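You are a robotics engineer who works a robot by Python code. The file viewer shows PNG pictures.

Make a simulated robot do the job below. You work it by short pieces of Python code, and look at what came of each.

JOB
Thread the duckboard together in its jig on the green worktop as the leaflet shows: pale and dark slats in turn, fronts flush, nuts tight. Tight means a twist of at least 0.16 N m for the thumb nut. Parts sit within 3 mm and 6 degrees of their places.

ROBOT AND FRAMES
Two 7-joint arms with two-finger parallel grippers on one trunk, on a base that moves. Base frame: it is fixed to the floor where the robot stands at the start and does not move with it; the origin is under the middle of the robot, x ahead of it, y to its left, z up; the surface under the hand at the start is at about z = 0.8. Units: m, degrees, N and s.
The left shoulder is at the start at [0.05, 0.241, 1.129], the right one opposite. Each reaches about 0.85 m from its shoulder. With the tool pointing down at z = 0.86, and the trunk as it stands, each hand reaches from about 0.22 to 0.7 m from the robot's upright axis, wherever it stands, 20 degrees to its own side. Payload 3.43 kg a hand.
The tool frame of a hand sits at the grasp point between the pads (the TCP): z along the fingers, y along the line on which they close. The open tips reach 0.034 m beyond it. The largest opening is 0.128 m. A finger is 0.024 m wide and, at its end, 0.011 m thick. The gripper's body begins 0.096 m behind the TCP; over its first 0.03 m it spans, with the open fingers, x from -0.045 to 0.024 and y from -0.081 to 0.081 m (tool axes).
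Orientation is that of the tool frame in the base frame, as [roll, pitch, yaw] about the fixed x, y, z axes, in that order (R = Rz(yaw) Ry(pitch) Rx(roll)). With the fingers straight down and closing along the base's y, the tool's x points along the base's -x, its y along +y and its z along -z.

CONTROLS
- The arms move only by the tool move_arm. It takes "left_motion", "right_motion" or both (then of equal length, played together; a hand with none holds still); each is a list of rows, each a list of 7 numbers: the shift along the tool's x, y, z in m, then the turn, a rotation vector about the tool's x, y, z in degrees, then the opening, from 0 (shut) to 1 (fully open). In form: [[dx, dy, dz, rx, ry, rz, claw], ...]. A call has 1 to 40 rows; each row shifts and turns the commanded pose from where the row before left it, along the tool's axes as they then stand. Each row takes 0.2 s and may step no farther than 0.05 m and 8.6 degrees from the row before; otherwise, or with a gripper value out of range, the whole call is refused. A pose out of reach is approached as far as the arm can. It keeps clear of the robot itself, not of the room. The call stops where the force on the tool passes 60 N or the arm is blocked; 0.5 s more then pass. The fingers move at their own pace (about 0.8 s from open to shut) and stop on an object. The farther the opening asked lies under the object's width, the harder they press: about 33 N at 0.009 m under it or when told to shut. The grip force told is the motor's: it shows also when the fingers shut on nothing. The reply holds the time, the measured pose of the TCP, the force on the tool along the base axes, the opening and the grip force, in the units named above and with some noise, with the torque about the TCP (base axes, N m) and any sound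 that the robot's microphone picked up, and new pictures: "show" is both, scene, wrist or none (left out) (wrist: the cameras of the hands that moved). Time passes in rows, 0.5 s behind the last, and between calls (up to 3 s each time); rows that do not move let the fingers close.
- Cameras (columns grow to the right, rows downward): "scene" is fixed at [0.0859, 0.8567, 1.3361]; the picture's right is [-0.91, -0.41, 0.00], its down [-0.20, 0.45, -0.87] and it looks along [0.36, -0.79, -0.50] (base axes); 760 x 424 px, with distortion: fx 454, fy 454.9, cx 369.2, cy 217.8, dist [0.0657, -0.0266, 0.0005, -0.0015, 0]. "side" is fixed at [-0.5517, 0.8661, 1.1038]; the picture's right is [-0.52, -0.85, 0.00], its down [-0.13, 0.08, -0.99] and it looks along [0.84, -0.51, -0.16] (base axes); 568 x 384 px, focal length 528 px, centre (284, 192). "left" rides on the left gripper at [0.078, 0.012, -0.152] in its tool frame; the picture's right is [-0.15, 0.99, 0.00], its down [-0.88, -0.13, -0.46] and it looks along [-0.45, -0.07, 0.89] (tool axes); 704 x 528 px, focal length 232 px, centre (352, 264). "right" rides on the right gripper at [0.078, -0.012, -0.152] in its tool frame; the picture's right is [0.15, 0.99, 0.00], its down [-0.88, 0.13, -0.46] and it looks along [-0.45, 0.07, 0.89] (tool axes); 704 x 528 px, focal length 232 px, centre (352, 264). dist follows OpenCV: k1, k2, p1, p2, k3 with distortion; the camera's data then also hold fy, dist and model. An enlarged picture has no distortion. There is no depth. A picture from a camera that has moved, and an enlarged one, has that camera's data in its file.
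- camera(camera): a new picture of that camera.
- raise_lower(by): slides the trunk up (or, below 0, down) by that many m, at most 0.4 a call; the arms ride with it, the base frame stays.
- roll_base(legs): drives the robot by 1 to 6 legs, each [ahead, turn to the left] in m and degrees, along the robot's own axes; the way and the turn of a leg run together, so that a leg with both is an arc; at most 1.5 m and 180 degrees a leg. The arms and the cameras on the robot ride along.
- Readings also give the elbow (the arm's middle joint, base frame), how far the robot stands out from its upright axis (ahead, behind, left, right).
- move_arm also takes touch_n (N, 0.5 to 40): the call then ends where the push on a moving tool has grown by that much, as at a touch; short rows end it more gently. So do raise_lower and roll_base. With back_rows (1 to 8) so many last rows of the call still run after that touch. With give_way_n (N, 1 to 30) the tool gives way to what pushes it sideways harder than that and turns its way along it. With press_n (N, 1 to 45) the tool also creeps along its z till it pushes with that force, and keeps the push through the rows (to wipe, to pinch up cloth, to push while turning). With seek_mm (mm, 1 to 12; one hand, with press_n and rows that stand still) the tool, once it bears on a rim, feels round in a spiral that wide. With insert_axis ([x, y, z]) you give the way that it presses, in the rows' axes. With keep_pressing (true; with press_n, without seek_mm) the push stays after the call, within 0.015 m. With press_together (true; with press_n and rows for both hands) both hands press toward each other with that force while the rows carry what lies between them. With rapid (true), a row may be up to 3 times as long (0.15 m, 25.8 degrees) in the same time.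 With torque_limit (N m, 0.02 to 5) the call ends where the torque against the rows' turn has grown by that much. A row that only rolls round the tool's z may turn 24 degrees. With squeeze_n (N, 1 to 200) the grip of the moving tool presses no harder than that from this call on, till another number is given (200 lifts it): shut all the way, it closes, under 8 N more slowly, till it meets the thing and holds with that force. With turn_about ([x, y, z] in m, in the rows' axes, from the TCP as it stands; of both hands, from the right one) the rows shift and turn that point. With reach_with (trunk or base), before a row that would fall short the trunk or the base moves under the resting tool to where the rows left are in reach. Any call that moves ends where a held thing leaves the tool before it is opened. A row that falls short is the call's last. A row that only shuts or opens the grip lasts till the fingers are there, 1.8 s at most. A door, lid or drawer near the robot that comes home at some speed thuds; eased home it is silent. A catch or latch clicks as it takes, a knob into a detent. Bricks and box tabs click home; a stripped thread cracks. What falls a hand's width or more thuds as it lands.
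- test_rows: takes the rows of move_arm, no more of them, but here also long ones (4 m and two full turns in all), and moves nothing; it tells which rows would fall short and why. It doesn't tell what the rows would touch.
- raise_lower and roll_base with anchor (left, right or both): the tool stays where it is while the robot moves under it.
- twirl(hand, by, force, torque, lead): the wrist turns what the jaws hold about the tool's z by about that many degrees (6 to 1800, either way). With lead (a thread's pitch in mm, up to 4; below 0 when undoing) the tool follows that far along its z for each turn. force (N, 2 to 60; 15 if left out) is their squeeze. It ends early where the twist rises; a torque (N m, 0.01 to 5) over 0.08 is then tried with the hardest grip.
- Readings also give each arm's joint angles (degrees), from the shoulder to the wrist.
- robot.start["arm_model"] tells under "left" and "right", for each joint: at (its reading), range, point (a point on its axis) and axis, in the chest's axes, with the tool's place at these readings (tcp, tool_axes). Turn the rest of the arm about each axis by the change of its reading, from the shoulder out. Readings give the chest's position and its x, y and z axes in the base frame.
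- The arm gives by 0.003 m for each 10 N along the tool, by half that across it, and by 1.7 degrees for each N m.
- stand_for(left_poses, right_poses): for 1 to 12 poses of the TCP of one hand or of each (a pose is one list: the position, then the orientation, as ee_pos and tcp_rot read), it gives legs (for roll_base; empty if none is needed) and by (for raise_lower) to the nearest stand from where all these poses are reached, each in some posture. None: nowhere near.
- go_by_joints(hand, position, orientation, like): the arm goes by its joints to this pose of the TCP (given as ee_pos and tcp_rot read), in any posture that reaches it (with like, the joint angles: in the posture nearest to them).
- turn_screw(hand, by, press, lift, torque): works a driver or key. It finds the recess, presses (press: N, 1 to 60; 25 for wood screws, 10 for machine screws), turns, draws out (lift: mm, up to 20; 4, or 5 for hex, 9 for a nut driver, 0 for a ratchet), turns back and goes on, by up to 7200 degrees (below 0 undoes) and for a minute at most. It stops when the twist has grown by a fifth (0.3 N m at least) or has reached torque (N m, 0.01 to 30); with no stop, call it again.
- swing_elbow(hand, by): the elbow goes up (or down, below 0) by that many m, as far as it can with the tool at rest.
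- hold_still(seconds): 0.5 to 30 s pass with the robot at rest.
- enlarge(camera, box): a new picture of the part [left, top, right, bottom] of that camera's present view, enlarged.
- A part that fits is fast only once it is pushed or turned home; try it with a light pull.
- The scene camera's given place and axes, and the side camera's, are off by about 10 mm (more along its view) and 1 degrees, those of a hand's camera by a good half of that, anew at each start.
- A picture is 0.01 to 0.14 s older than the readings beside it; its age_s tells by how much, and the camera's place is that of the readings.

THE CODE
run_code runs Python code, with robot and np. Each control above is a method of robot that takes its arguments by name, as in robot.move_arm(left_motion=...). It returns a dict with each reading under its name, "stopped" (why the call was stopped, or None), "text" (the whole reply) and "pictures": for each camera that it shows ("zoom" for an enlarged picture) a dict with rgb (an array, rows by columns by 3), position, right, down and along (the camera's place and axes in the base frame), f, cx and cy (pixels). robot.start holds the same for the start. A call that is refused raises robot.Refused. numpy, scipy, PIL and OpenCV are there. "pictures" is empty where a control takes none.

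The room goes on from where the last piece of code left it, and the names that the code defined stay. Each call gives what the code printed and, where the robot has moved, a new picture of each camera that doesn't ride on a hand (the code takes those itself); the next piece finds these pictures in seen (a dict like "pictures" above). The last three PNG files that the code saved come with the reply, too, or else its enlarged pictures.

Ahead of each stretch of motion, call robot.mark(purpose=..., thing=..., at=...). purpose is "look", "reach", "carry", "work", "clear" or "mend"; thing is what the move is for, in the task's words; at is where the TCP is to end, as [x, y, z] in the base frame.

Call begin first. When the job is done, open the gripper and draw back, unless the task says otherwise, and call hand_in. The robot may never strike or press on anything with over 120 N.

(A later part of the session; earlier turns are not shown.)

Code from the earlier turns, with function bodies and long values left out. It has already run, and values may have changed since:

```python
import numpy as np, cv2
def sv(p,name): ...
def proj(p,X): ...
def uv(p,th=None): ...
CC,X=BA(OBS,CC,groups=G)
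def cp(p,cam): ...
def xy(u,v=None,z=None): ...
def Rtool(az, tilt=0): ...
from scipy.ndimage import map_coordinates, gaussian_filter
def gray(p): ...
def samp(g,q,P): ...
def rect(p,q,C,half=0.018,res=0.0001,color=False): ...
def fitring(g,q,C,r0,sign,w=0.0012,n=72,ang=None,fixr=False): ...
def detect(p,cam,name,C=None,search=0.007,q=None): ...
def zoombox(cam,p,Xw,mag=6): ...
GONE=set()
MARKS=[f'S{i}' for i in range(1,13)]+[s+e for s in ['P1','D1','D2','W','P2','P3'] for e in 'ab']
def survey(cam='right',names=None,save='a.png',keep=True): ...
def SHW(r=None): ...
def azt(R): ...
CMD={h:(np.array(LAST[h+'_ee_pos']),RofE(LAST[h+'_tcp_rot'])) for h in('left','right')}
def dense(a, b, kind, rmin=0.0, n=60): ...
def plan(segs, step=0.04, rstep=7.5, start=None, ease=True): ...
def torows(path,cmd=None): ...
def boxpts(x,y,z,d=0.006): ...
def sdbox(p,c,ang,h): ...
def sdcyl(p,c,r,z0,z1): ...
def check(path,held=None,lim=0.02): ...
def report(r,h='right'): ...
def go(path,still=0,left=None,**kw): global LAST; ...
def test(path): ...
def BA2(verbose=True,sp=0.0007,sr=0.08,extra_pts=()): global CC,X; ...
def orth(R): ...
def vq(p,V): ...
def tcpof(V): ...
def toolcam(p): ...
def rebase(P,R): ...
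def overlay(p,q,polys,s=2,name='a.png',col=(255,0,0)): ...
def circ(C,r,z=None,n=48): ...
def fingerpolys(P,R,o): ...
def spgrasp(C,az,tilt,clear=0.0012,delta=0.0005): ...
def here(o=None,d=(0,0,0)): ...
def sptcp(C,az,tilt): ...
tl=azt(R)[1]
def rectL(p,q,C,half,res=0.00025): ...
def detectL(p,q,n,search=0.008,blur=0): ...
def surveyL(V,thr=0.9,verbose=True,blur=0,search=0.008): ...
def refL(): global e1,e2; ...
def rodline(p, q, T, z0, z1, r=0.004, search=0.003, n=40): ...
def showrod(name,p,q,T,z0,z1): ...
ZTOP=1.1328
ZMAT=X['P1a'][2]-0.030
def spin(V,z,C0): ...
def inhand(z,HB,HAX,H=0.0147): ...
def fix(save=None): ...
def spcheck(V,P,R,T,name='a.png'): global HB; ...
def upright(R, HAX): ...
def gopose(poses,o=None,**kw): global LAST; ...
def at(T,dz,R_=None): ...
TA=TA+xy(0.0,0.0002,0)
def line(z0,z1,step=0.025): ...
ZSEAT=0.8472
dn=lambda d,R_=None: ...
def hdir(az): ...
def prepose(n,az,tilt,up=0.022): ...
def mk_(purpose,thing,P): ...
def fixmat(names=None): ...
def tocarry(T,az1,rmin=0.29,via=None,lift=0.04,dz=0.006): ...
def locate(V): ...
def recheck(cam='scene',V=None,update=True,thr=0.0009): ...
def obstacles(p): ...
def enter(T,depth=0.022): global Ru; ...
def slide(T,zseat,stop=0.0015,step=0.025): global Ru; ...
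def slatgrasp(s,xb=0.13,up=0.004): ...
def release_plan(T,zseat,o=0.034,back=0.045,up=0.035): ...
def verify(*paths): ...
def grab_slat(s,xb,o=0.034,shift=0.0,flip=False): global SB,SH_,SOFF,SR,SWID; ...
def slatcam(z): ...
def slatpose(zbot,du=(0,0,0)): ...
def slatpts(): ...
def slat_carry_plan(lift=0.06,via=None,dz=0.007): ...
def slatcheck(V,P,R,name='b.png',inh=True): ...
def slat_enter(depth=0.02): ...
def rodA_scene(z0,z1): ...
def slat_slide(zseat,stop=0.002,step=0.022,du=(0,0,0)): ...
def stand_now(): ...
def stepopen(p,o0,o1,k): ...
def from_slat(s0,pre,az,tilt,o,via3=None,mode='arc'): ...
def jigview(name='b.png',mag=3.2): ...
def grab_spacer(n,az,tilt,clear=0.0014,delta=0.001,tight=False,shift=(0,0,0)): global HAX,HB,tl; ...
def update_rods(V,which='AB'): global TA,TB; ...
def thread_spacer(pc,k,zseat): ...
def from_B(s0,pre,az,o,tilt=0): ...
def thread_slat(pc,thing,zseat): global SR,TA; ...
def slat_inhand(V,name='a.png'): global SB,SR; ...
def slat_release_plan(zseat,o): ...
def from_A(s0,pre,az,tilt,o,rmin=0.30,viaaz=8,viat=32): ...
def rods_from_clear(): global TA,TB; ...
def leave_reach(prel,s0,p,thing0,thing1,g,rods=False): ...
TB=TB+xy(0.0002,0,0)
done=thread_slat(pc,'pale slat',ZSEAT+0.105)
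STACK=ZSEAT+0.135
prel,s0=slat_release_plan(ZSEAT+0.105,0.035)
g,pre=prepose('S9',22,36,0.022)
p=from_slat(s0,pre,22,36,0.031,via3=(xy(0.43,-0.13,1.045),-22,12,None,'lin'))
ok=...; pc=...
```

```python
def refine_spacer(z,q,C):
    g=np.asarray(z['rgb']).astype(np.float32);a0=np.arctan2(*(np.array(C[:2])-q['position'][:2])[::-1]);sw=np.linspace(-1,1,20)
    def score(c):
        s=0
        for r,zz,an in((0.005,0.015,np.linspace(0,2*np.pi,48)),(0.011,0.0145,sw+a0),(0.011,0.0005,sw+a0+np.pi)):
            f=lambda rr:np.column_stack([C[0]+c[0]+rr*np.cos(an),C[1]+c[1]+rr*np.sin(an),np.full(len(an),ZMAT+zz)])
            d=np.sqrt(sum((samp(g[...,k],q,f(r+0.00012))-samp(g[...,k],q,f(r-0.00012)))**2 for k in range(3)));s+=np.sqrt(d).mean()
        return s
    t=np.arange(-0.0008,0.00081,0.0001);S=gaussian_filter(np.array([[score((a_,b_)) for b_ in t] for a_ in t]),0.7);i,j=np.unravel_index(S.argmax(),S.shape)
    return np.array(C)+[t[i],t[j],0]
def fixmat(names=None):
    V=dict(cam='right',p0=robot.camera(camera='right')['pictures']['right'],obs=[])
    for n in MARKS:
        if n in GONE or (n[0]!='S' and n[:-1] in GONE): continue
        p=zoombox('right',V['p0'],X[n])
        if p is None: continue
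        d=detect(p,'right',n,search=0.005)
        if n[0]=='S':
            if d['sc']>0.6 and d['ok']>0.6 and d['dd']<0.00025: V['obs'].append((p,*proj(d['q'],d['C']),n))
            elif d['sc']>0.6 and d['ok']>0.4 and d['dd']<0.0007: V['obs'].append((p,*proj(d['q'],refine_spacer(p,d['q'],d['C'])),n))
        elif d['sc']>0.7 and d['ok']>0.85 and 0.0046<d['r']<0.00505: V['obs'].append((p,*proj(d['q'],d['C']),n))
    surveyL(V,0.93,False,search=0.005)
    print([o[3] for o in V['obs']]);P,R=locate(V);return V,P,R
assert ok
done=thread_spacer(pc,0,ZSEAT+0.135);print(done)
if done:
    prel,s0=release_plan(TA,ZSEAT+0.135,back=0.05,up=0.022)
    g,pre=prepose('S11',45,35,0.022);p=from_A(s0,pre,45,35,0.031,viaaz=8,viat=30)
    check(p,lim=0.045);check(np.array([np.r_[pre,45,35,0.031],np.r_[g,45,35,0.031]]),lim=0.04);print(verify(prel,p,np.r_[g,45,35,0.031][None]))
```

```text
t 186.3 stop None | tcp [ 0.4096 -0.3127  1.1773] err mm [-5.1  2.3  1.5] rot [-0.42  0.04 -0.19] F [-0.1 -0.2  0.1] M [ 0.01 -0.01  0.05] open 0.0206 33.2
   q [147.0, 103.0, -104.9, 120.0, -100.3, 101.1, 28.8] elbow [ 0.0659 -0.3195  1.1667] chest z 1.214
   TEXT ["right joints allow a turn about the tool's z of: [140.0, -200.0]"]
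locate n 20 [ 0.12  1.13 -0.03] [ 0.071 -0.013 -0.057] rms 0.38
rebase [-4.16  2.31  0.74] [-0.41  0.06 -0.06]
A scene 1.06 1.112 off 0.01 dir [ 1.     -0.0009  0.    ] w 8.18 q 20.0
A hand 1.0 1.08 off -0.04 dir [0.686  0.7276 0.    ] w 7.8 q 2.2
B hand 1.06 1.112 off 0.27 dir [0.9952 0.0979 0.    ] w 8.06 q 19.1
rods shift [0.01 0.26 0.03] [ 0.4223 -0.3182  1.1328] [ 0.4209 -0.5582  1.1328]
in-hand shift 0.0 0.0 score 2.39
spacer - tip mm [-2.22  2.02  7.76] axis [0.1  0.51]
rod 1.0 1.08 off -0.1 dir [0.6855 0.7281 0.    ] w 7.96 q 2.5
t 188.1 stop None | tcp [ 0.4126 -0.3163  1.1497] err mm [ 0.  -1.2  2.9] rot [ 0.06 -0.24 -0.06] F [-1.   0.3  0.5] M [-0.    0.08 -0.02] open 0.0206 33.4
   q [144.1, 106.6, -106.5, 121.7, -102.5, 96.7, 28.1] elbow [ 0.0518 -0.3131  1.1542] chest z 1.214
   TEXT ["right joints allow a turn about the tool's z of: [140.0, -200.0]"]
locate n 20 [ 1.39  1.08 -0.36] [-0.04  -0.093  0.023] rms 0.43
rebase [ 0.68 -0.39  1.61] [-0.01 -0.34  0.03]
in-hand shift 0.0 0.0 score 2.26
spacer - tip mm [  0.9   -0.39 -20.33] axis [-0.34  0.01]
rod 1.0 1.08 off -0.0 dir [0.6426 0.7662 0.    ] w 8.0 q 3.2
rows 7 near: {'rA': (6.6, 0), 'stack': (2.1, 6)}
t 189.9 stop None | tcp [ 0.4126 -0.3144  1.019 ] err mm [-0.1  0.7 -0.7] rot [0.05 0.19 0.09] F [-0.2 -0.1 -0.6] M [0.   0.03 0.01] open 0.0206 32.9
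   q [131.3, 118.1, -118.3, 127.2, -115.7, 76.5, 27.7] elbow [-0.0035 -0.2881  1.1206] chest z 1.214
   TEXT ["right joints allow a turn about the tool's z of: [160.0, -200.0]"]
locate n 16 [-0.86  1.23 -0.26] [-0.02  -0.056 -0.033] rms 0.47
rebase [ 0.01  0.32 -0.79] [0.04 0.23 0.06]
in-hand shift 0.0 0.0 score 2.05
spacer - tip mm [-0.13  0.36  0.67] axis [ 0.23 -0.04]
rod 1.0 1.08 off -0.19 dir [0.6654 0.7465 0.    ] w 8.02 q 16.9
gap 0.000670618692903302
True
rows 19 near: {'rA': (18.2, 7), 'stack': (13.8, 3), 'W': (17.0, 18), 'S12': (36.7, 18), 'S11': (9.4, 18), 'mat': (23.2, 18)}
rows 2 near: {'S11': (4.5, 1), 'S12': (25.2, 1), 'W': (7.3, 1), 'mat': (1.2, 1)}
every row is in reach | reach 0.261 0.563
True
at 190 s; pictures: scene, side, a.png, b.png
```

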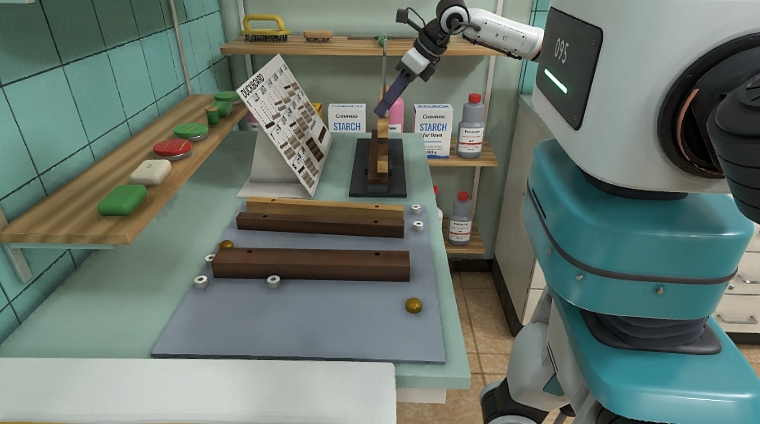

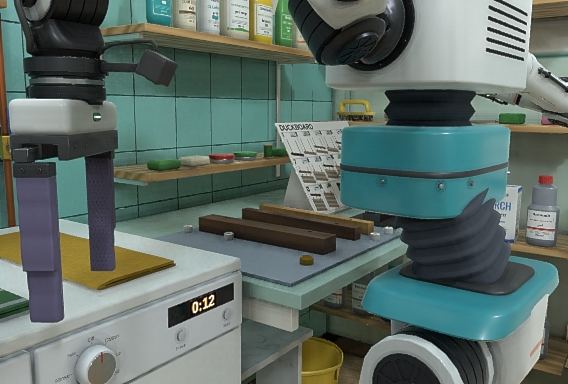

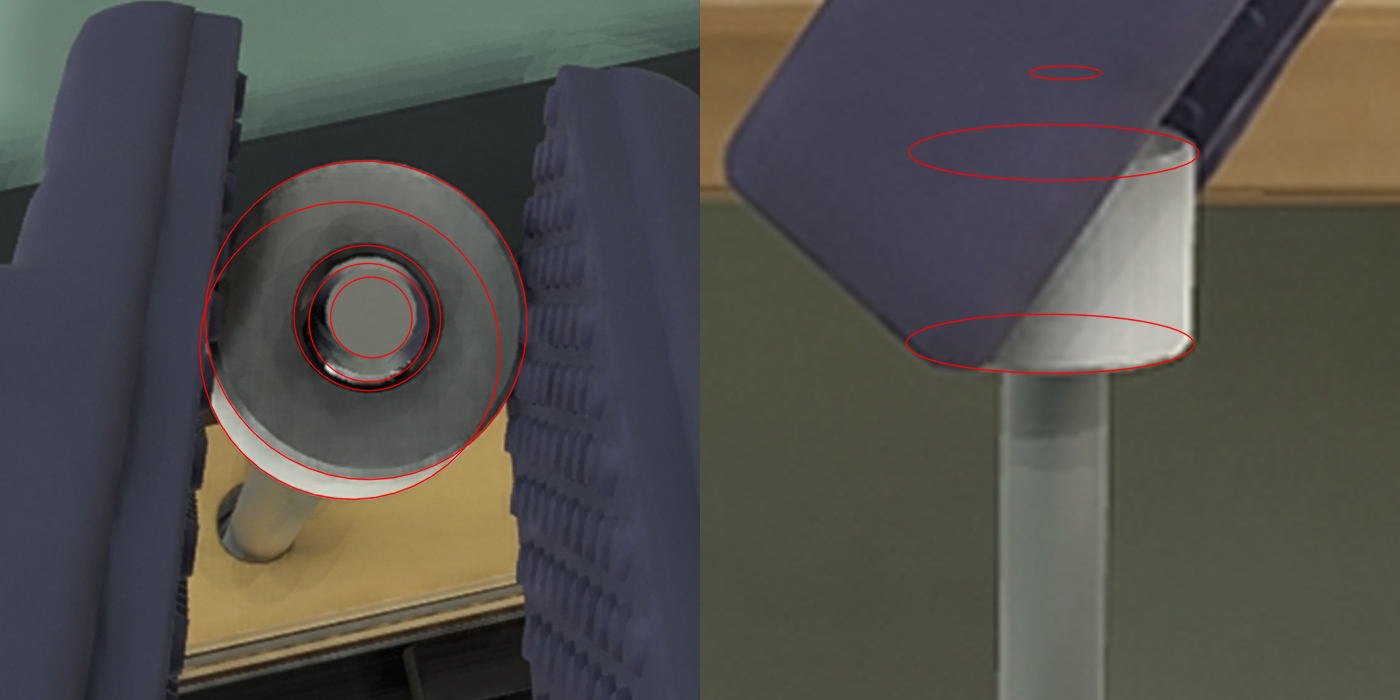

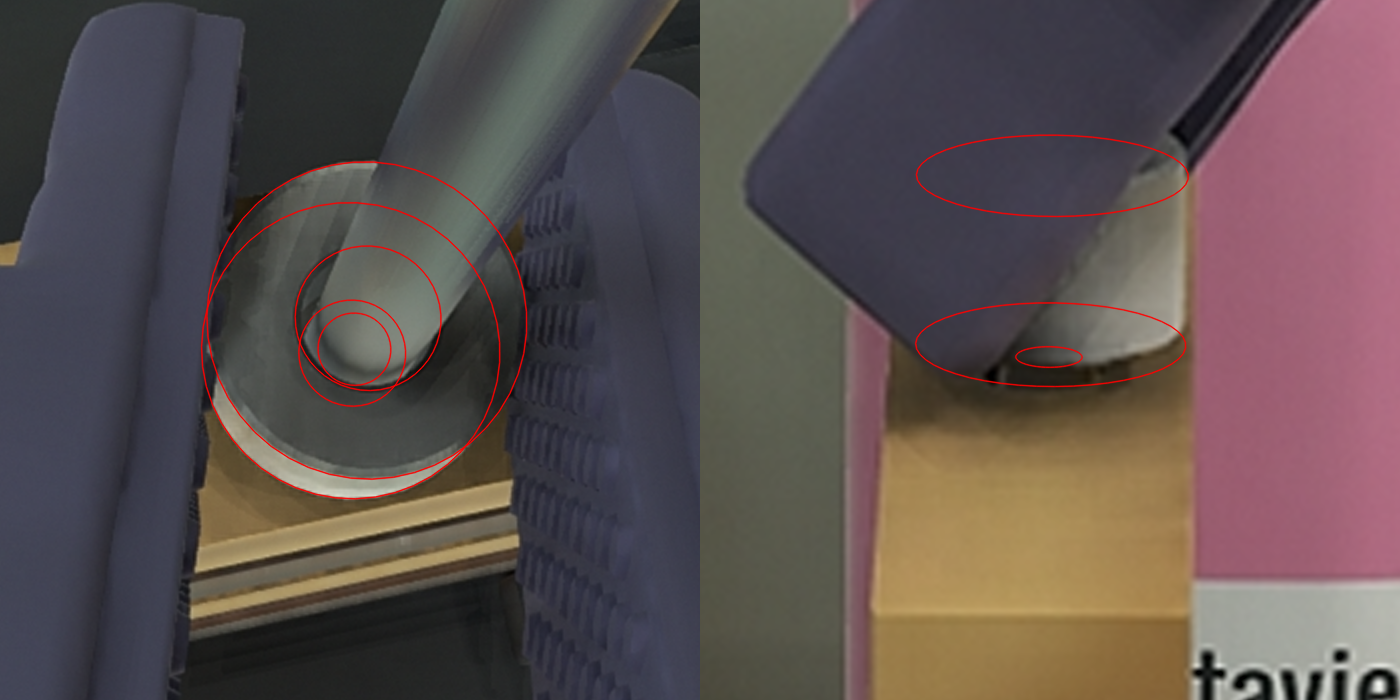

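```python
z=s0[0][2]
p=plan([(xy(0.372,-0.21,z-0.005),5,30,None,'lin'),(xy(0.50,-0.04,z-0.06),18,31,None,'lin'),(pre+[0,0,0.035],45,35,None,'lin'),(pre,45,35,None,'lin',0,0.6)],start=s0,step=0.042,rstep=7.8)
p=stepopen(p,0.034,0.031-0.0003,len(p)//2);check(p,lim=0.045)
V=leave_reach(prel,s0,p,'spacer','spacer',g)
if grab_spacer('S11',45,35,clear=0.0019):
    recheck();pc,ok=tocarry(TB+xy(0.002,0.0005,0),-38,lift=0.055,dz=0.007,via=[(sptcp(xy(0.50,-0.17,1.168),-8,tl),-8,tl,None,'lin')])
```

```text
rows 19 near: {'rA': (28.9, 0), 'stack': (30.2, 3), 'W': (16.9, 18), 'S11': (9.3, 18), 'S12': (36.8, 18), 'mat': (23.2, 18)}
rows 19 near: {'rA': (28.9, 0), 'stack': (30.2, 3), 'W': (16.9, 18), 'S11': (9.3, 18), 'mat': (23.2, 18), 'S12': (36.8, 18)}
every row is in reach | reach 0.246 0.556
t 191.5 stop None | tcp [ 0.3639 -0.2982  1.0418] err mm [-1.7 -0.5  1.2] rot [-0.04 -0.12 -0.12] F [-0.1 -0.4  0.1] M [ 0.    0.   -0.03] open 0.0345 0.1
   q [130.8, 126.3, -108.2, 135.3, -111.1, 85.0, 24.4] elbow [-0.0313 -0.2676  1.0954] chest z 1.211
   TEXT ["right joints allow a turn about the tool's z of: [160.0, -200.0]"]
t 195.7 stop None | tcp [0.7377 0.1134 0.8671] err mm [-0.1 -0.9  1.2] rot [ 0.06  0.06 -0.14] F [ 0.8 -0.4  0.5] M [0.01 0.01 0.02] open 0.0306 0.0
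   q [81.1, 19.5, -105.6, 56.4, -75.6, 36.0, -18.4] elbow [ 0.3954 -0.1213  1.1643] chest z 1.2127
   TEXT ["right joints allow a turn about the tool's z of: [220.0, -150.0]"]
['S11']
locate n 1 [0.15 1.69 0.07] [0.012 0.    0.002] rms 0.22
rebase [ 1.55 -1.64  0.94] [ 0.03 -0.07 -0.12]
rows 4 near: {'S11': (4.4, 2), 'W': (7.2, 3), 'mat': (1.9, 3)}
t 197.4 stop None | tcp [0.7377 0.1139 0.8464] err mm [0.3 0.  1.8] rot [ 0.06  0.06 -0.34] F [-0.6 -0.2  0.2] M [-0.01 -0.01  0.02] open 0.0208 32.7
   q [78.6, 18.5, -105.4, 54.3, -75.7, 34.5, -19.8] elbow [ 0.3939 -0.1179  1.151 ] chest z 1.2127
   TEXT ["right joints allow a turn about the tool's z of: [220.0, -150.0]"]
[]
locate n 0 [0. 0. 0.] [0. 0. 0.] rms None
rebase [-0.29  0.07  0.93] [ 0.05  0.03 -0.25]
moved by [-0.44  0.32  0.  ] ok 0.6805555555555556 corner over mat 2.8
in-hand shift 0.3 0.0 score 2.0
HB [-0.013  -0.0003  0.0378]
{'S1': [-0.0, 0.0], 'S2': [0.1, 0.1], 'S10': [0.1, -0.0], 'P1a': [0.0, 0.0], 'P1b': [-0.0, 0.1], 'D1a': [-0.0, -0.0], 'Wa': [-0.1, 0.2], 'Wb': [-0.0, -0.0]}
rows 26 near: {'W': (14.0, 0), 'rB': (11.4, 25)}
every row is in reach
reach 0.334 0.556
at 197 s; pictures: scene, side, b.png, a.png
```

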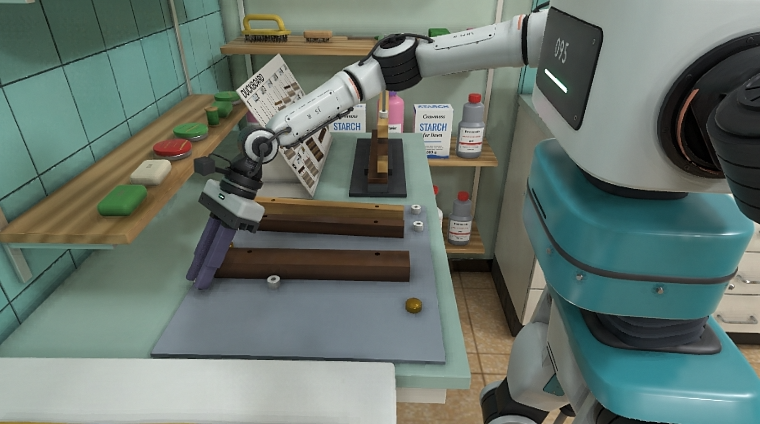

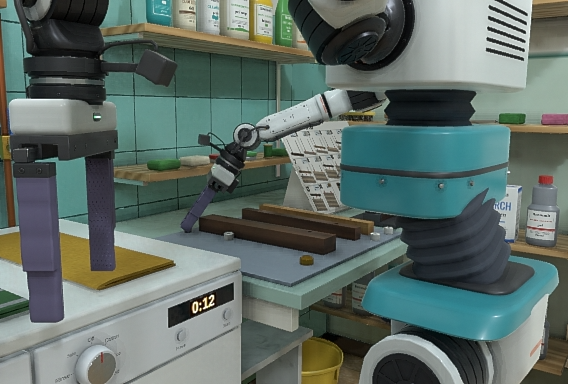

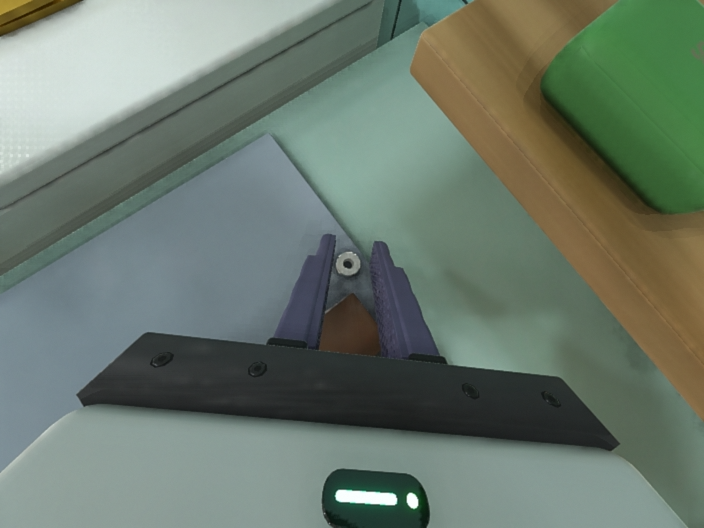

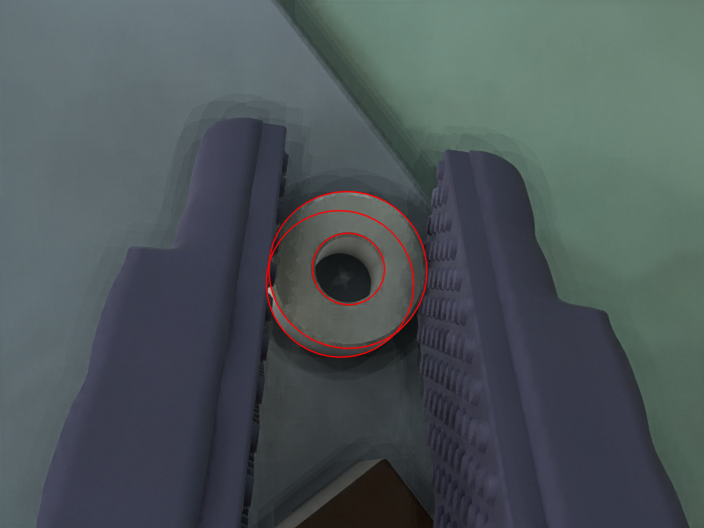

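```python
assert ok
done=thread_spacer(pc,1,ZSEAT+0.135);print(done)
if done:
    prel,s0=release_plan(TB,ZSEAT+0.135,back=0.05,up=0.022)
    g,azs=slatgrasp('D1',0.128);pre=g+[0,0,0.036];p=from_B(s0,pre,azs,0.038)
    check(p,lim=0.04);check(np.array([np.r_[pre,azs,0,0.038],np.r_[g,azs,0,0.038]]));print(verify(prel,p))
    print(np.array([np.r_[uv(w),w[3:5],uv(w[:3]-0.236*Rtool(w[3],w[4])[:,2])] for w in p]))
```

```text
t 202.9 stop None | tcp [ 0.4139 -0.5528  1.1754] err mm [-0.2 -1.7 -2.8] rot [0.32 0.02 0.27] F [-0.1  0.   0.2] M [-0.01 -0.02 -0.03] open 0.0208 33.2
   q [135.3, 92.1, -100.3, 70.5, -109.1, 87.5, 6.8] elbow [ 0.0951 -0.3224  1.2131] chest z 1.2113
   TEXT ["right joints allow a turn about the tool's z of: [160.0, -180.0]"]
locate n 16 [1.16 1.18 0.13] [ 0.138 -0.027 -0.019] rms 0.66
rebase [ 0.95 -1.07 -2.27] [ 0.31 -0.13  0.3 ]
A scene 1.06 1.112 off 0.02 dir [ 1.     -0.0009  0.    ] w 8.16 q 26.7
A hand 1.06 1.112 off 3.5 dir [-0.9975  0.0709  0.    ] w 8.16 q 1.5
B hand 1.0 1.08 off -0.29 dir [0.8908 0.4544 0.    ] w 7.94 q 4.7
rods shift [ 0.02 -0.25 -0.13] [ 0.4223 -0.3183  1.1328] [ 0.4207 -0.5583  1.1328]
in-hand shift 0.1 0.0 score 2.3
spacer - tip mm [ 3.25 -0.13  4.72] axis [-0.09 -0.26]
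rod 1.0 1.08 off -0.05 dir [0.8949 0.4462 0.    ] w 7.9 q 4.2
t 204.8 stop None | tcp [ 0.4111 -0.5522  1.1506] err mm [-0.7 -0.3  1.4] rot [-0.16 -0.11 -0.  ] F [0.2 0.  0.2] M [-0.02  0.03  0.  ] open 0.0208 33.1
   q [133.0, 95.6, -101.2, 74.2, -109.0, 84.3, 8.0] elbow [ 0.0823 -0.3224  1.2005] chest z 1.2113
   TEXT ["right joints allow a turn about the tool's z of: [160.0, -180.0]"]
locate n 16 [0.77 0.52 0.48] [ 0.062 -0.103 -0.024] rms 0.75
rebase [-0.16  0.11  0.75] [-0.23 -0.13  0.01]
in-hand shift 0.0 0.0 score 2.1
spacer - tip mm [ -0.08  -0.04 -21.2 ] axis [-0.13  0.23]
rod 1.0 1.08 off -0.05 dir [0.8626 0.5059 0.    ] w 7.94 q 2.3
rows 7 near: {'rB': (6.7, 0), 'stack': (4.3, 6)}
t 206.7 stop None | tcp [ 0.4111 -0.5513  1.0227] err mm [-0.8  0.6  0.6] rot [-0.1   0.1  -0.07] F [ 0.7 -0.4  0.4] M [-0.05 -0.02 -0.01] open 0.0208 32.5
   q [121.7, 102.9, -111.8, 79.8, -105.7, 63.5, 12.6] elbow [ 0.0501 -0.3197  1.1787] chest z 1.2113
   TEXT ["right joints allow a turn about the tool's z of: [160.0, -180.0]"]
locate n 8 [ 0.79  1.43 -1.17] [ 0.003 -0.086  0.013] rms 0.96
rebase [-0.19  0.11  0.1 ] [-0.07 -0.04 -0.13]
in-hand shift 0.0 0.0 score 2.04
spacer - tip mm [-0.18  0.05  1.61] axis [-0.04  0.07]
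rod 1.0 1.08 off -0.17 dir [0.863  0.5053 0.    ] w 7.94 q 12.8
gap 0.001612719893833825
True
rows 16 near: {'stack': (19.1, 7), 'rA': (28.7, 5), 'D1': (11.9, 15), 'P1': (28.7, 15), 'mat': (40.0, 15)}
rows 2 near: {'D1': (6.5, 1), 'mat': (4.0, 1)}
every row is in reach | reach 0.248 0.493
True
[[  0.3694  -0.5006   1.0426 -36.2494  34.9621   0.2603  -0.4206   1.2361]
 [  0.3639  -0.4595   1.0422 -33.1144  34.7159   0.2513  -0.3861   1.2362]
 [  0.3584  -0.4184   1.0417 -29.9795  34.4696   0.2427  -0.3517   1.2363]
 [  0.353   -0.3773   1.0413 -26.8445  34.2234   0.2345  -0.3174   1.2364]
 [  0.351   -0.3365   1.0393 -23.8432  33.3157   0.2324  -0.2841   1.2365]
 [  0.3584  -0.2966   1.033  -21.1993  30.6391   0.2462  -0.2531   1.2361]
 [  0.3678  -0.2569   1.0259 -18.6361  27.5633   0.2644  -0.222    1.2351]
 [  0.3773  -0.2171   1.0187 -16.0729  24.4875   0.2833  -0.19     1.2334]
 [  0.3929  -0.1827   1.0081 -13.7219  21.1165   0.3103  -0.1626   1.2283]
 [  0.4209  -0.1594   0.9906 -11.8107  17.1337   0.3529  -0.1452   1.2161]
 [  0.4511  -0.138    0.9719  -9.9729  13.0487   0.3986  -0.1287   1.2018]
 [  0.4812  -0.1165   0.9532  -8.1351   8.9637   0.4448  -0.1113   1.1863]
 [  0.5114  -0.095    0.9345  -6.2972   4.8787   0.4914  -0.0928   1.1696]
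 [  0.5385  -0.0757   0.9152  -4.6435   1.2029   0.5336  -0.0753   1.1511]
 [  0.5474  -0.0694   0.8921  -4.1023  -0.       0.5474  -0.0694   1.1281]
 [  0.5474  -0.0694   0.8821  -4.1023  -0.       0.5474  -0.0694   1.1181]]
at 207 s; pictures: scene, side, a.png, b.png
```

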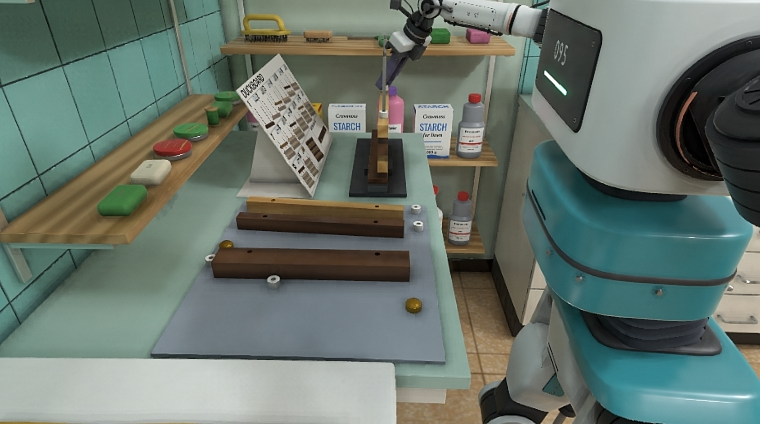

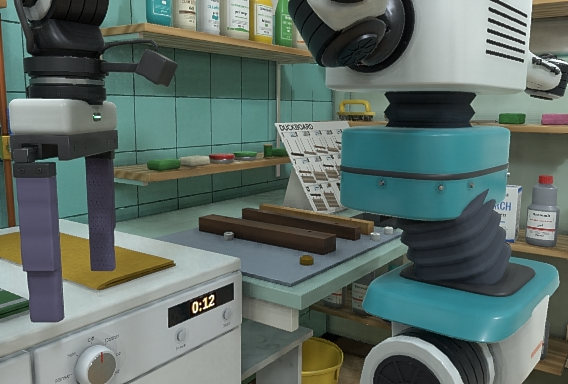

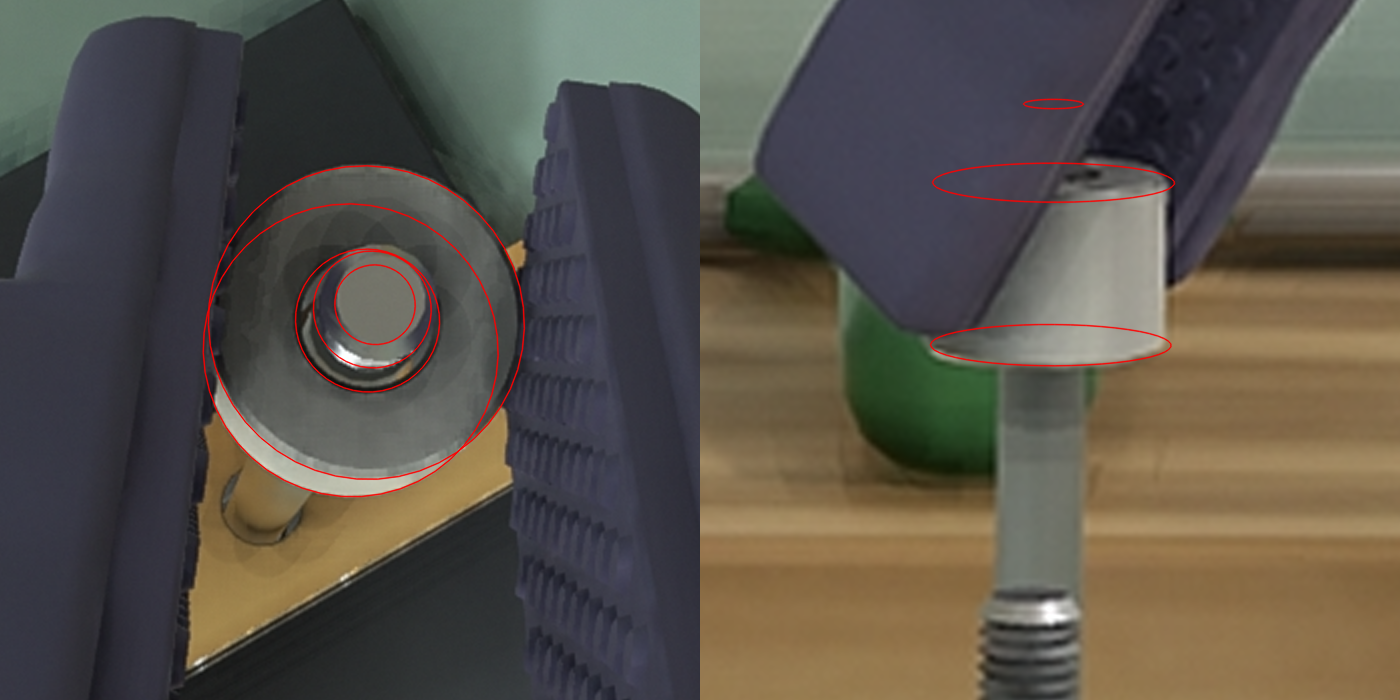

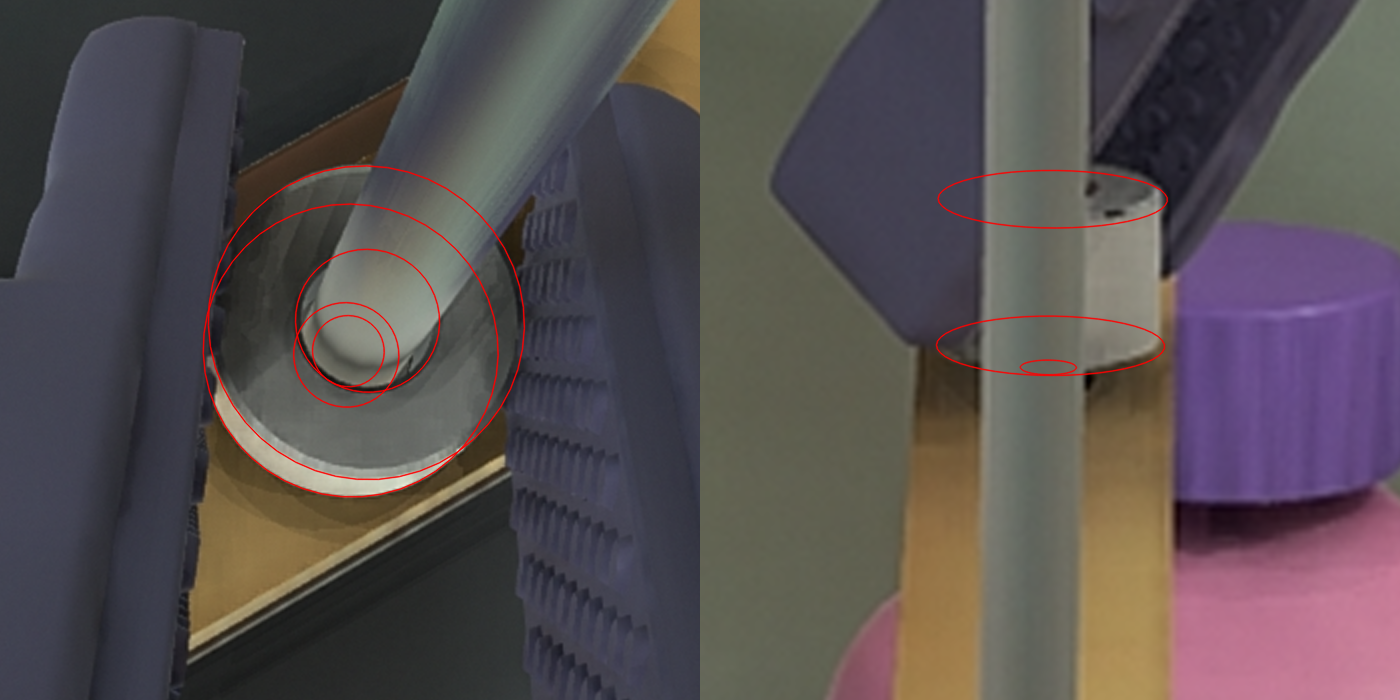

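```python
V=leave_reach(prel,s0,p,'spacer','dark slat',g,rods=True)
grab_slat('D1',0.128,o=0.038);recheck()
pc,ok=slat_carry_plan(via=[(xy(0.50,-0.13,slatpose(ZTOP+0.023)[0][2]),-35,0,None,'lin')])
```

```text
rows 16 near: {'stack': (19.1, 7), 'rA': (28.7, 5), 'D1': (11.9, 15), 'P1': (28.7, 15), 'mat': (40.0, 15)}
every row is in reach | reach 0.248 0.493
t 208.3 stop None | tcp [ 0.3712 -0.5207  1.0428] err mm [-0.9  0.5 -0.1] rot [-0.08  0.17  0.  ] F [-0.  -0.5  0. ] M [-0.01 -0.01  0.  ] open 0.0348 0.0
   q [121.9, 111.8, -103.6, 92.4, -109.6, 72.6, 14.3] elbow [ 0.0061 -0.302   1.1507] chest z 1.2091
   TEXT ["right joints allow a turn about the tool's z of: [160.0, -190.0]"]
locate n 12 [-0.45  0.24  0.37] [-0.083 -0.018  0.021] rms 0.81
A scene 1.06 1.112 off -0.01 dir [ 1.     -0.0008  0.    ] w 8.18 q 18.3
A hand 1.0071999999999999 1.0472 off 0.17 dir [-0.9513  0.3084  0.    ] w 8.02 q 34.8
B hand 1.0071999999999999 1.0472 off 0.03 dir [0.7237 0.6901 0.    ] w 8.02 q 10.7
rods shift [-0.06 -0.11  0.18] [ 0.4222 -0.3182  1.1328] [ 0.4206 -0.5582  1.1328]
t 211.7 stop None | tcp [ 0.5491 -0.0683  0.882 ] err mm [ 1.7  1.1 -0.1] rot [-0.06  0.61 -0.3 ] F [-1.4  0.5  0.5] M [-0.01 -0.01  0.02] open 0.0377 0.1
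   q [96.3, 44.8, -115.8, 91.7, -85.6, 69.1, 45.3] elbow [ 0.3272 -0.2392  1.2282] chest z 1.2109
   TEXT ["right joints allow a turn about the tool's z of: [130.0, -210.0]"]
['P1b', 'D1a', 'Wb']
locate n 3 [1.19 2.09 0.03] [0.017 0.221 0.064] rms 0.3
rebase [1.33 0.87 0.95] [-0.06  0.62 -0.2 ]
t 213.5 stop None | tcp [ 0.5463 -0.071   0.8466] err mm [-1.1 -1.6  0.5] rot [ 0.16 -0.51  0.1 ] F [-1.2  0.5  0.3] M [ 0.01  0.01 -0.02] open 0.0245 33.0
   q [93.4, 44.0, -118.5, 90.5, -87.6, 63.5, 45.4] elbow [ 0.3273 -0.2326  1.214 ] chest z 1.2089
   TEXT ["right joints allow a turn about the tool's z of: [130.0, -210.0]"]
['P1b', 'Wb']
locate n 2 [1.85 0.91 0.61] [ 0.007 -0.017  0.03 ] rms 0.04
rebase [ 0.09 -0.38  0.12] [ 0.19 -0.4   0.13]
hole b moved [0.12 0.01 0.  ] 0.7916666666666666 0.004791229813438308
hole in hand shift [-0.    0.02  0.  ] r 4.79 ok 0.7916666666666666
L edge y -0.05 yaw 0.001 inl 0.95
R edge y 0.04 yaw 0.005 inl 1.0
SB [ 0.1279 -0.0001  0.01  ] tilt/yaw in hand [-0.22 -0.39  0.13]
{'S1': [-0.0, 0.0], 'S2': [0.1, 0.1], 'S10': [0.1, -0.1], 'P1a': [0.0, 0.1], 'P1b': [0.1, 0.1], 'Wa': [-0.1, 0.2], 'Wb': [0.0, -0.0]}
rows 20 near: {'S2': (22.9, 0), 'P1': (34.5, 0), 'mat': (19.3, 0), 'rA': (7.2, 19), 'rB': (7.2, 19)}
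every row is in reach | reach 0.431 0.56
at 214 s; pictures: scene, side, b.png, a.png
```

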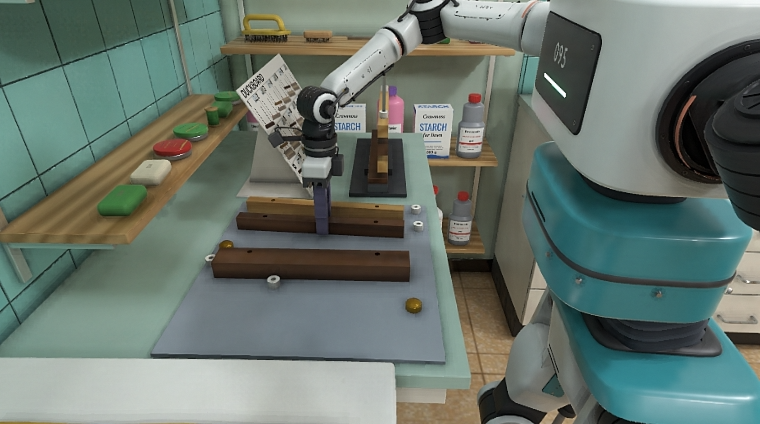

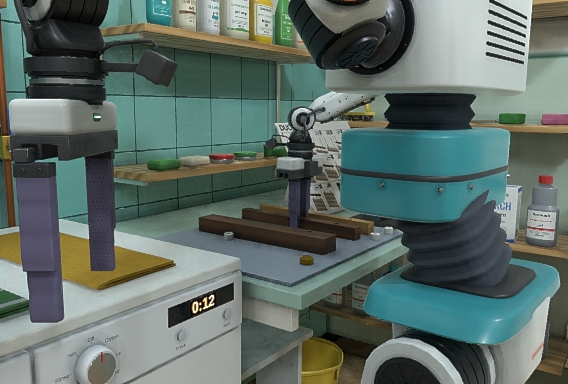

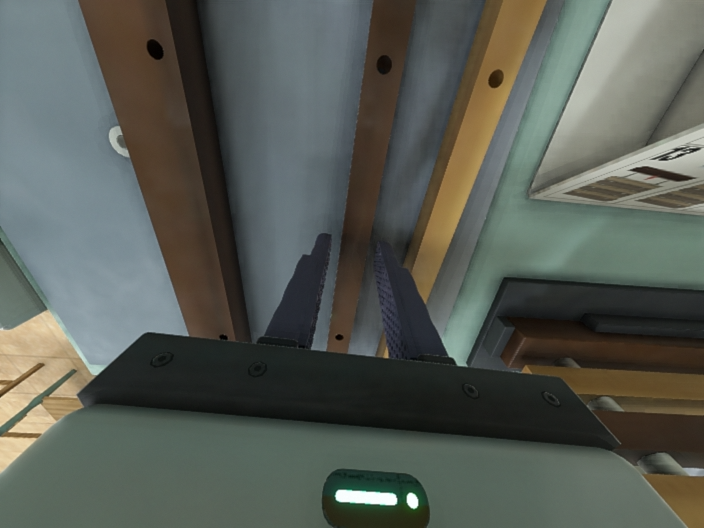

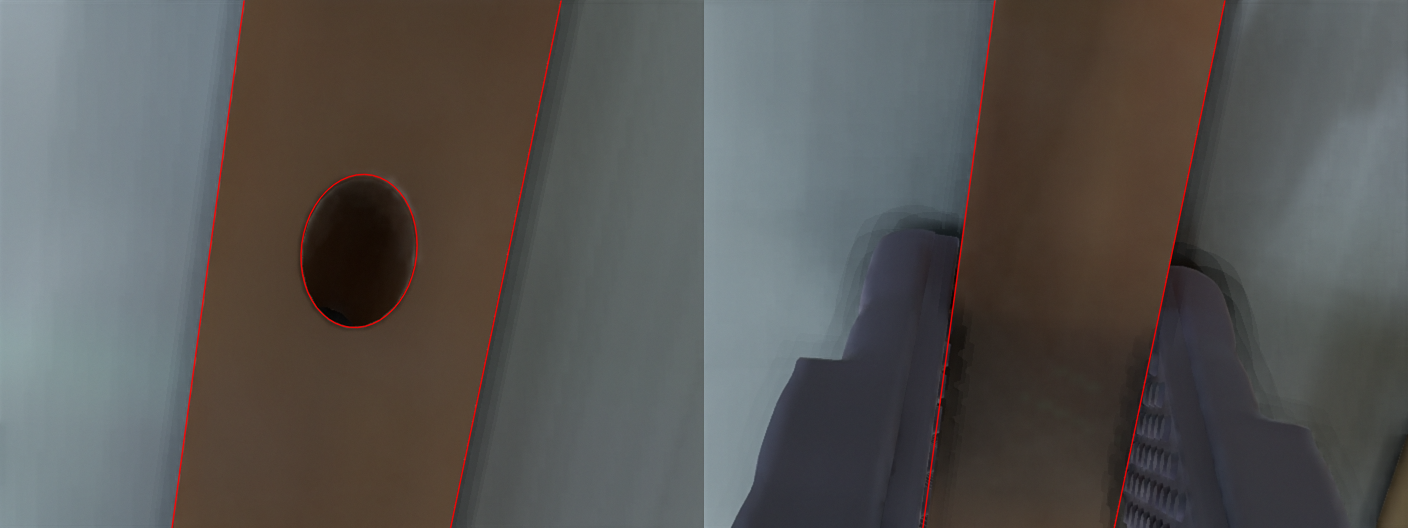

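```python
assert ok
done=thread_slat(pc,'dark slat',ZSEAT+0.150);print(done)
```

```text
t 218.0 stop None | tcp [ 0.4198 -0.4288  1.1775] err mm [-1.2  1.4 -1.4] rot [-0.21  0.2  -0.03] F [ 0.2 -0.6 -0.5] M [-0.09  0.01  0.02] open 0.0245 33.4
   q [140.1, 71.0, -120.3, 57.4, -87.7, 112.9, 68.8] elbow [ 0.1733 -0.3112  1.2936] chest z 1.2116
   TEXT ["right joints allow a turn about the tool's z of: [100.0, -240.0]"]
locate n 15 [0.23 0.23 0.69] [-0.009  0.012  0.017] rms 0.58
rebase [-0.96  0.83 -2.45] [-0.17  0.09 -0.02]
A scene 1.07 1.11 off 0.06 dir [ 1.     -0.0009  0.    ] w 8.16 q 26.2
hole in hand shift [-1.5   0.26  0.  ] r 4.75 ok 0.7777777777777778
L edge y 0.65 yaw -0.082 inl 0.61
R edge y 0.97 yaw 0.147 inl 0.98
SB [ 0.1264 -0.0003  0.01  ] tilt/yaw in hand [-0.   -0.39  0.14]
hole a - tip A [-0.74  2.21  4.21] hole b - tip B [-0.82  2.22  4.92] roll 0.09
t 219.8 stop None | tcp [ 0.4218 -0.4312  1.1537] err mm [1.  0.5 1.8] rot [-0.01  0.2  -0.04] F [-0.1  3.6 -0.7] M [0.   0.03 0.  ] open 0.0245 32.8
   q [138.0, 72.9, -120.3, 59.1, -87.5, 110.5, 69.2] elbow [ 0.1679 -0.3127  1.284 ] chest z 1.2116
   TEXT ["right joints allow a turn about the tool's z of: [100.0, -240.0]"]
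locate n 16 [ 1.   -0.45 -0.34] [-0.116 -0.145 -0.031] rms 0.61
rebase [0.8  0.02 2.2 ] [0.07 0.09 0.06]
hole in hand shift [-0.02  0.02  0.  ] r 4.79 ok 0.7916666666666666
L edge y -0.15 yaw 0.131 inl 0.47
R edge y 0.71 yaw 0.16 inl 0.97
SB [ 0.1264 -0.0004  0.01  ] tilt/yaw in hand [ 0.   -0.39  0.04]
hole a - tip A [  0.2    0.09 -17.67] hole b - tip B [  0.89   0.09 -17.95] roll 0.09
rows 7 near: {}
every row is in reach | reach 0.524 0.546
t 221.7 stop None | tcp [ 0.4216 -0.4316  1.0396] err mm [0.6 0.1 1.3] rot [-0.21  0.1   0.07] F [-0.2  3.3  0.9] M [-0.15 -0.03 -0.04] open 0.0245 32.7
   q [127.0, 81.7, -121.6, 69.9, -87.6, 96.4, 73.1] elbow [ 0.1424 -0.3245  1.2412] chest z 1.2116
   TEXT ["right joints allow a turn about the tool's z of: [90.0, -240.0]"]
locate n 13 [ 1.03 -0.44  0.17] [-0.076 -0.005  0.035] rms 0.93
rebase [0.41 0.39 1.01] [-0.24  0.02  0.15]
hole in hand shift [-0.08 -0.16  0.  ] r 4.73 ok 0.5694444444444444
L edge y -0.13 yaw -0.055 inl 0.48
R edge y 0.63 yaw 0.015 inl 0.93
SB [ 0.1264 -0.0004  0.01  ] tilt/yaw in hand [ 0.   -0.39  0.06]
hole a - tip A [   0.2     0.23 -133.06] hole b - tip B [   0.72    0.23 -132.06] roll 0.02
gaps 2.5385959561434746 3.5394506727707276
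True
at 222 s; pictures: scene, side, a.png, b.png, c.png
```

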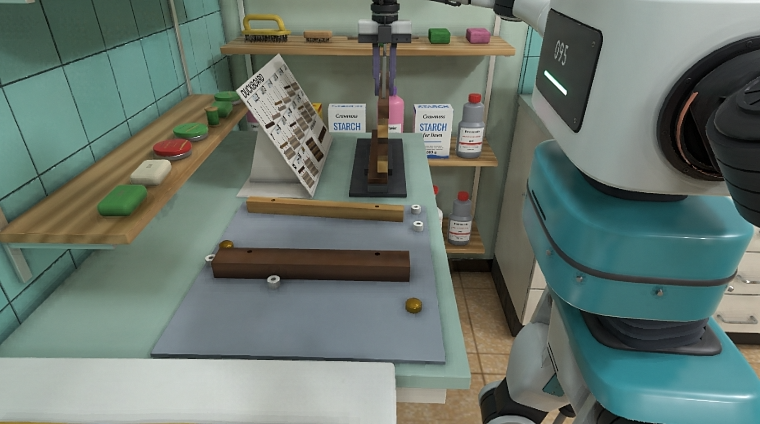

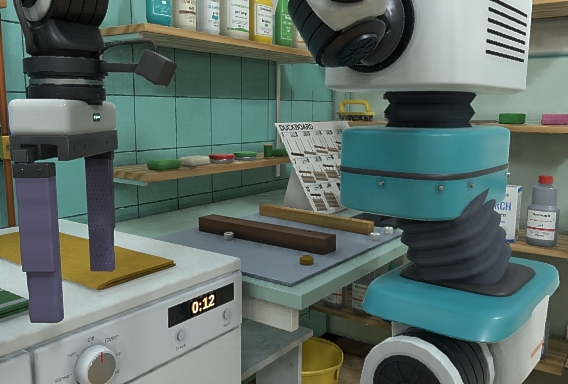

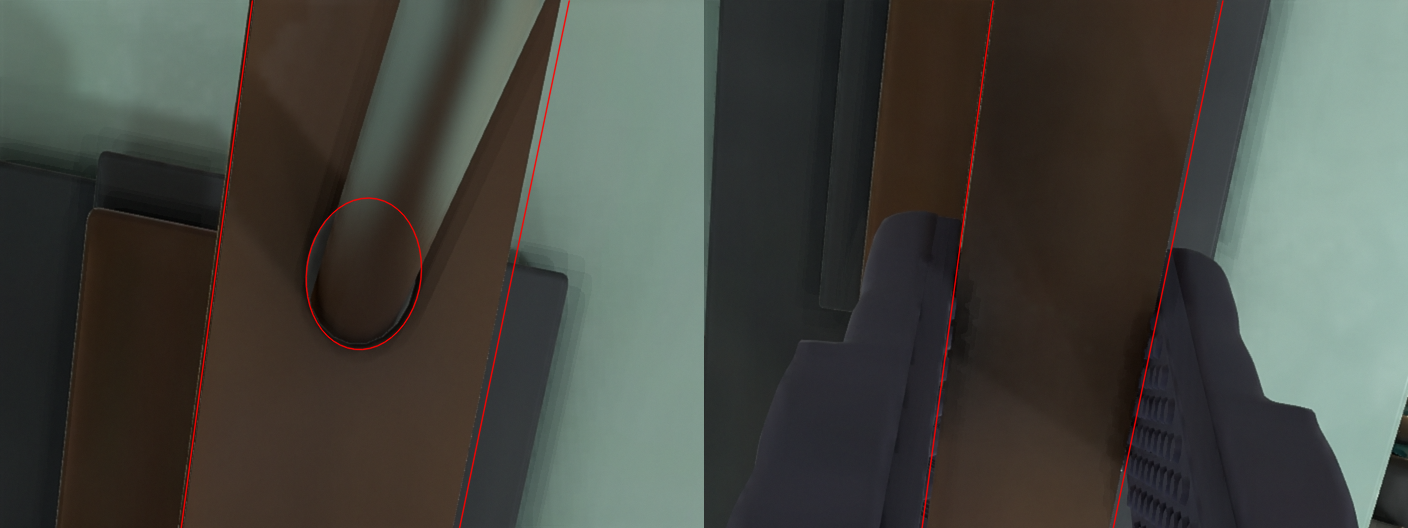

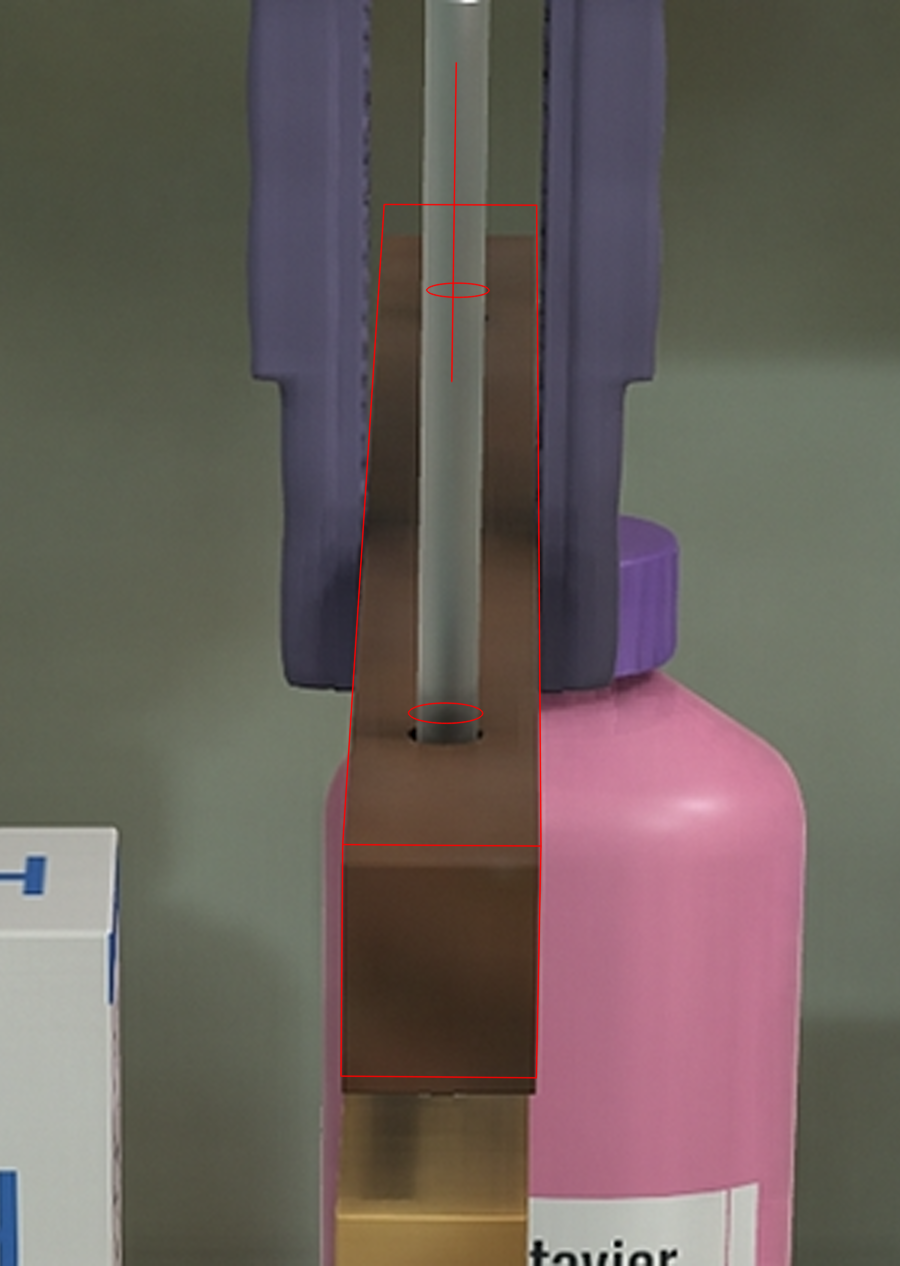

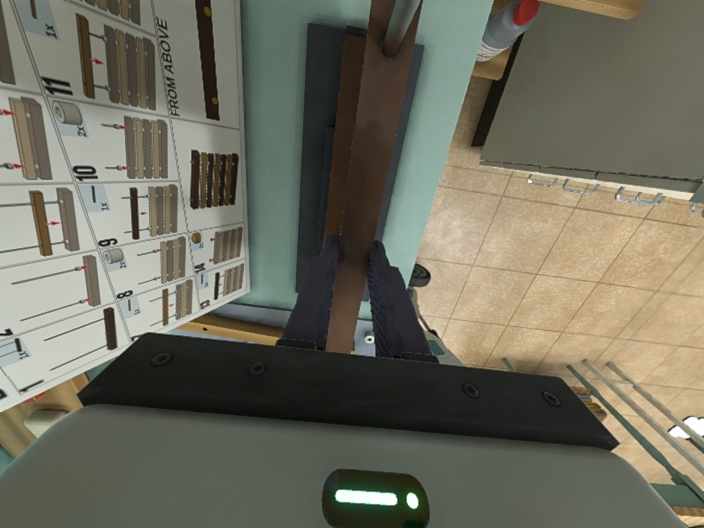

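```python
STACK=ZSEAT+0.18
P,R=CMD['right'];az0,t0=azt(R);B=P+[0,0,0.045]
prel=np.vstack([np.r_[P,az0,t0,0.035],plan([(B,az0,t0,0.035,'lin')],start=(P,az0,t0,0.035),step=0.03)]);s0=(B,az0,t0,0.035)
def prepose(n,az,tilt,up=0.022,delta=0.001):
    g=spgrasp(np.r_[X[n][:2],ZMAT],az,tilt,delta=delta);return g,g+[0,0,up]
g,pre=prepose('S10',-90,0,0.04,0.015);z=B[2]+0.008
p=plan([(xy(0.368,-0.41,z),-90,0,None,'lin'),(xy(0.358,-0.29,z),-90,0,None,'lin'),(xy(0.42,-0.15,z-0.04),-90,0,None,'lin'),(pre+[0,0,0.025],-90,0,None,'lin'),(pre,-90,0,None,'lin',0,0.6)],start=s0,step=0.042)
p=stepopen(p,0.035,0.0315,len(p)//2);check(p,lim=0.045);check(np.array([np.r_[pre,-90,0,0.0315],np.r_[g,-90,0,0.0315]]))
print(verify(prel,p,np.r_[g,-90,0,0.03][None]))
ex=[np.r_[g,-90,0,0],np.r_[pre,-90,0,0],np.r_[xy(0.46,-0.19,1.19),-75,0,0],np.r_[TA+[0,0,0.045],-60,0,0],np.r_[TA+[0,0,-0.068],-60,0,0]]
print(verify(prel,p[::2],np.array(ex)))
```

```text
rows 19 near: {'stack': (17.6, 5), 'rA': (23.3, 4), 'W': (10.9, 18), 'S10': (26.6, 18), 'mat': (41.2, 18)}
rows 2 near: {'W': (8.9, 1), 'S10': (4.7, 1), 'mat': (1.2, 1)}
every row is in reach | reach 0.351 0.544
True
every row is in reach | reach 0.352 0.544
True
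at 222 s; pictures: scene, side
```

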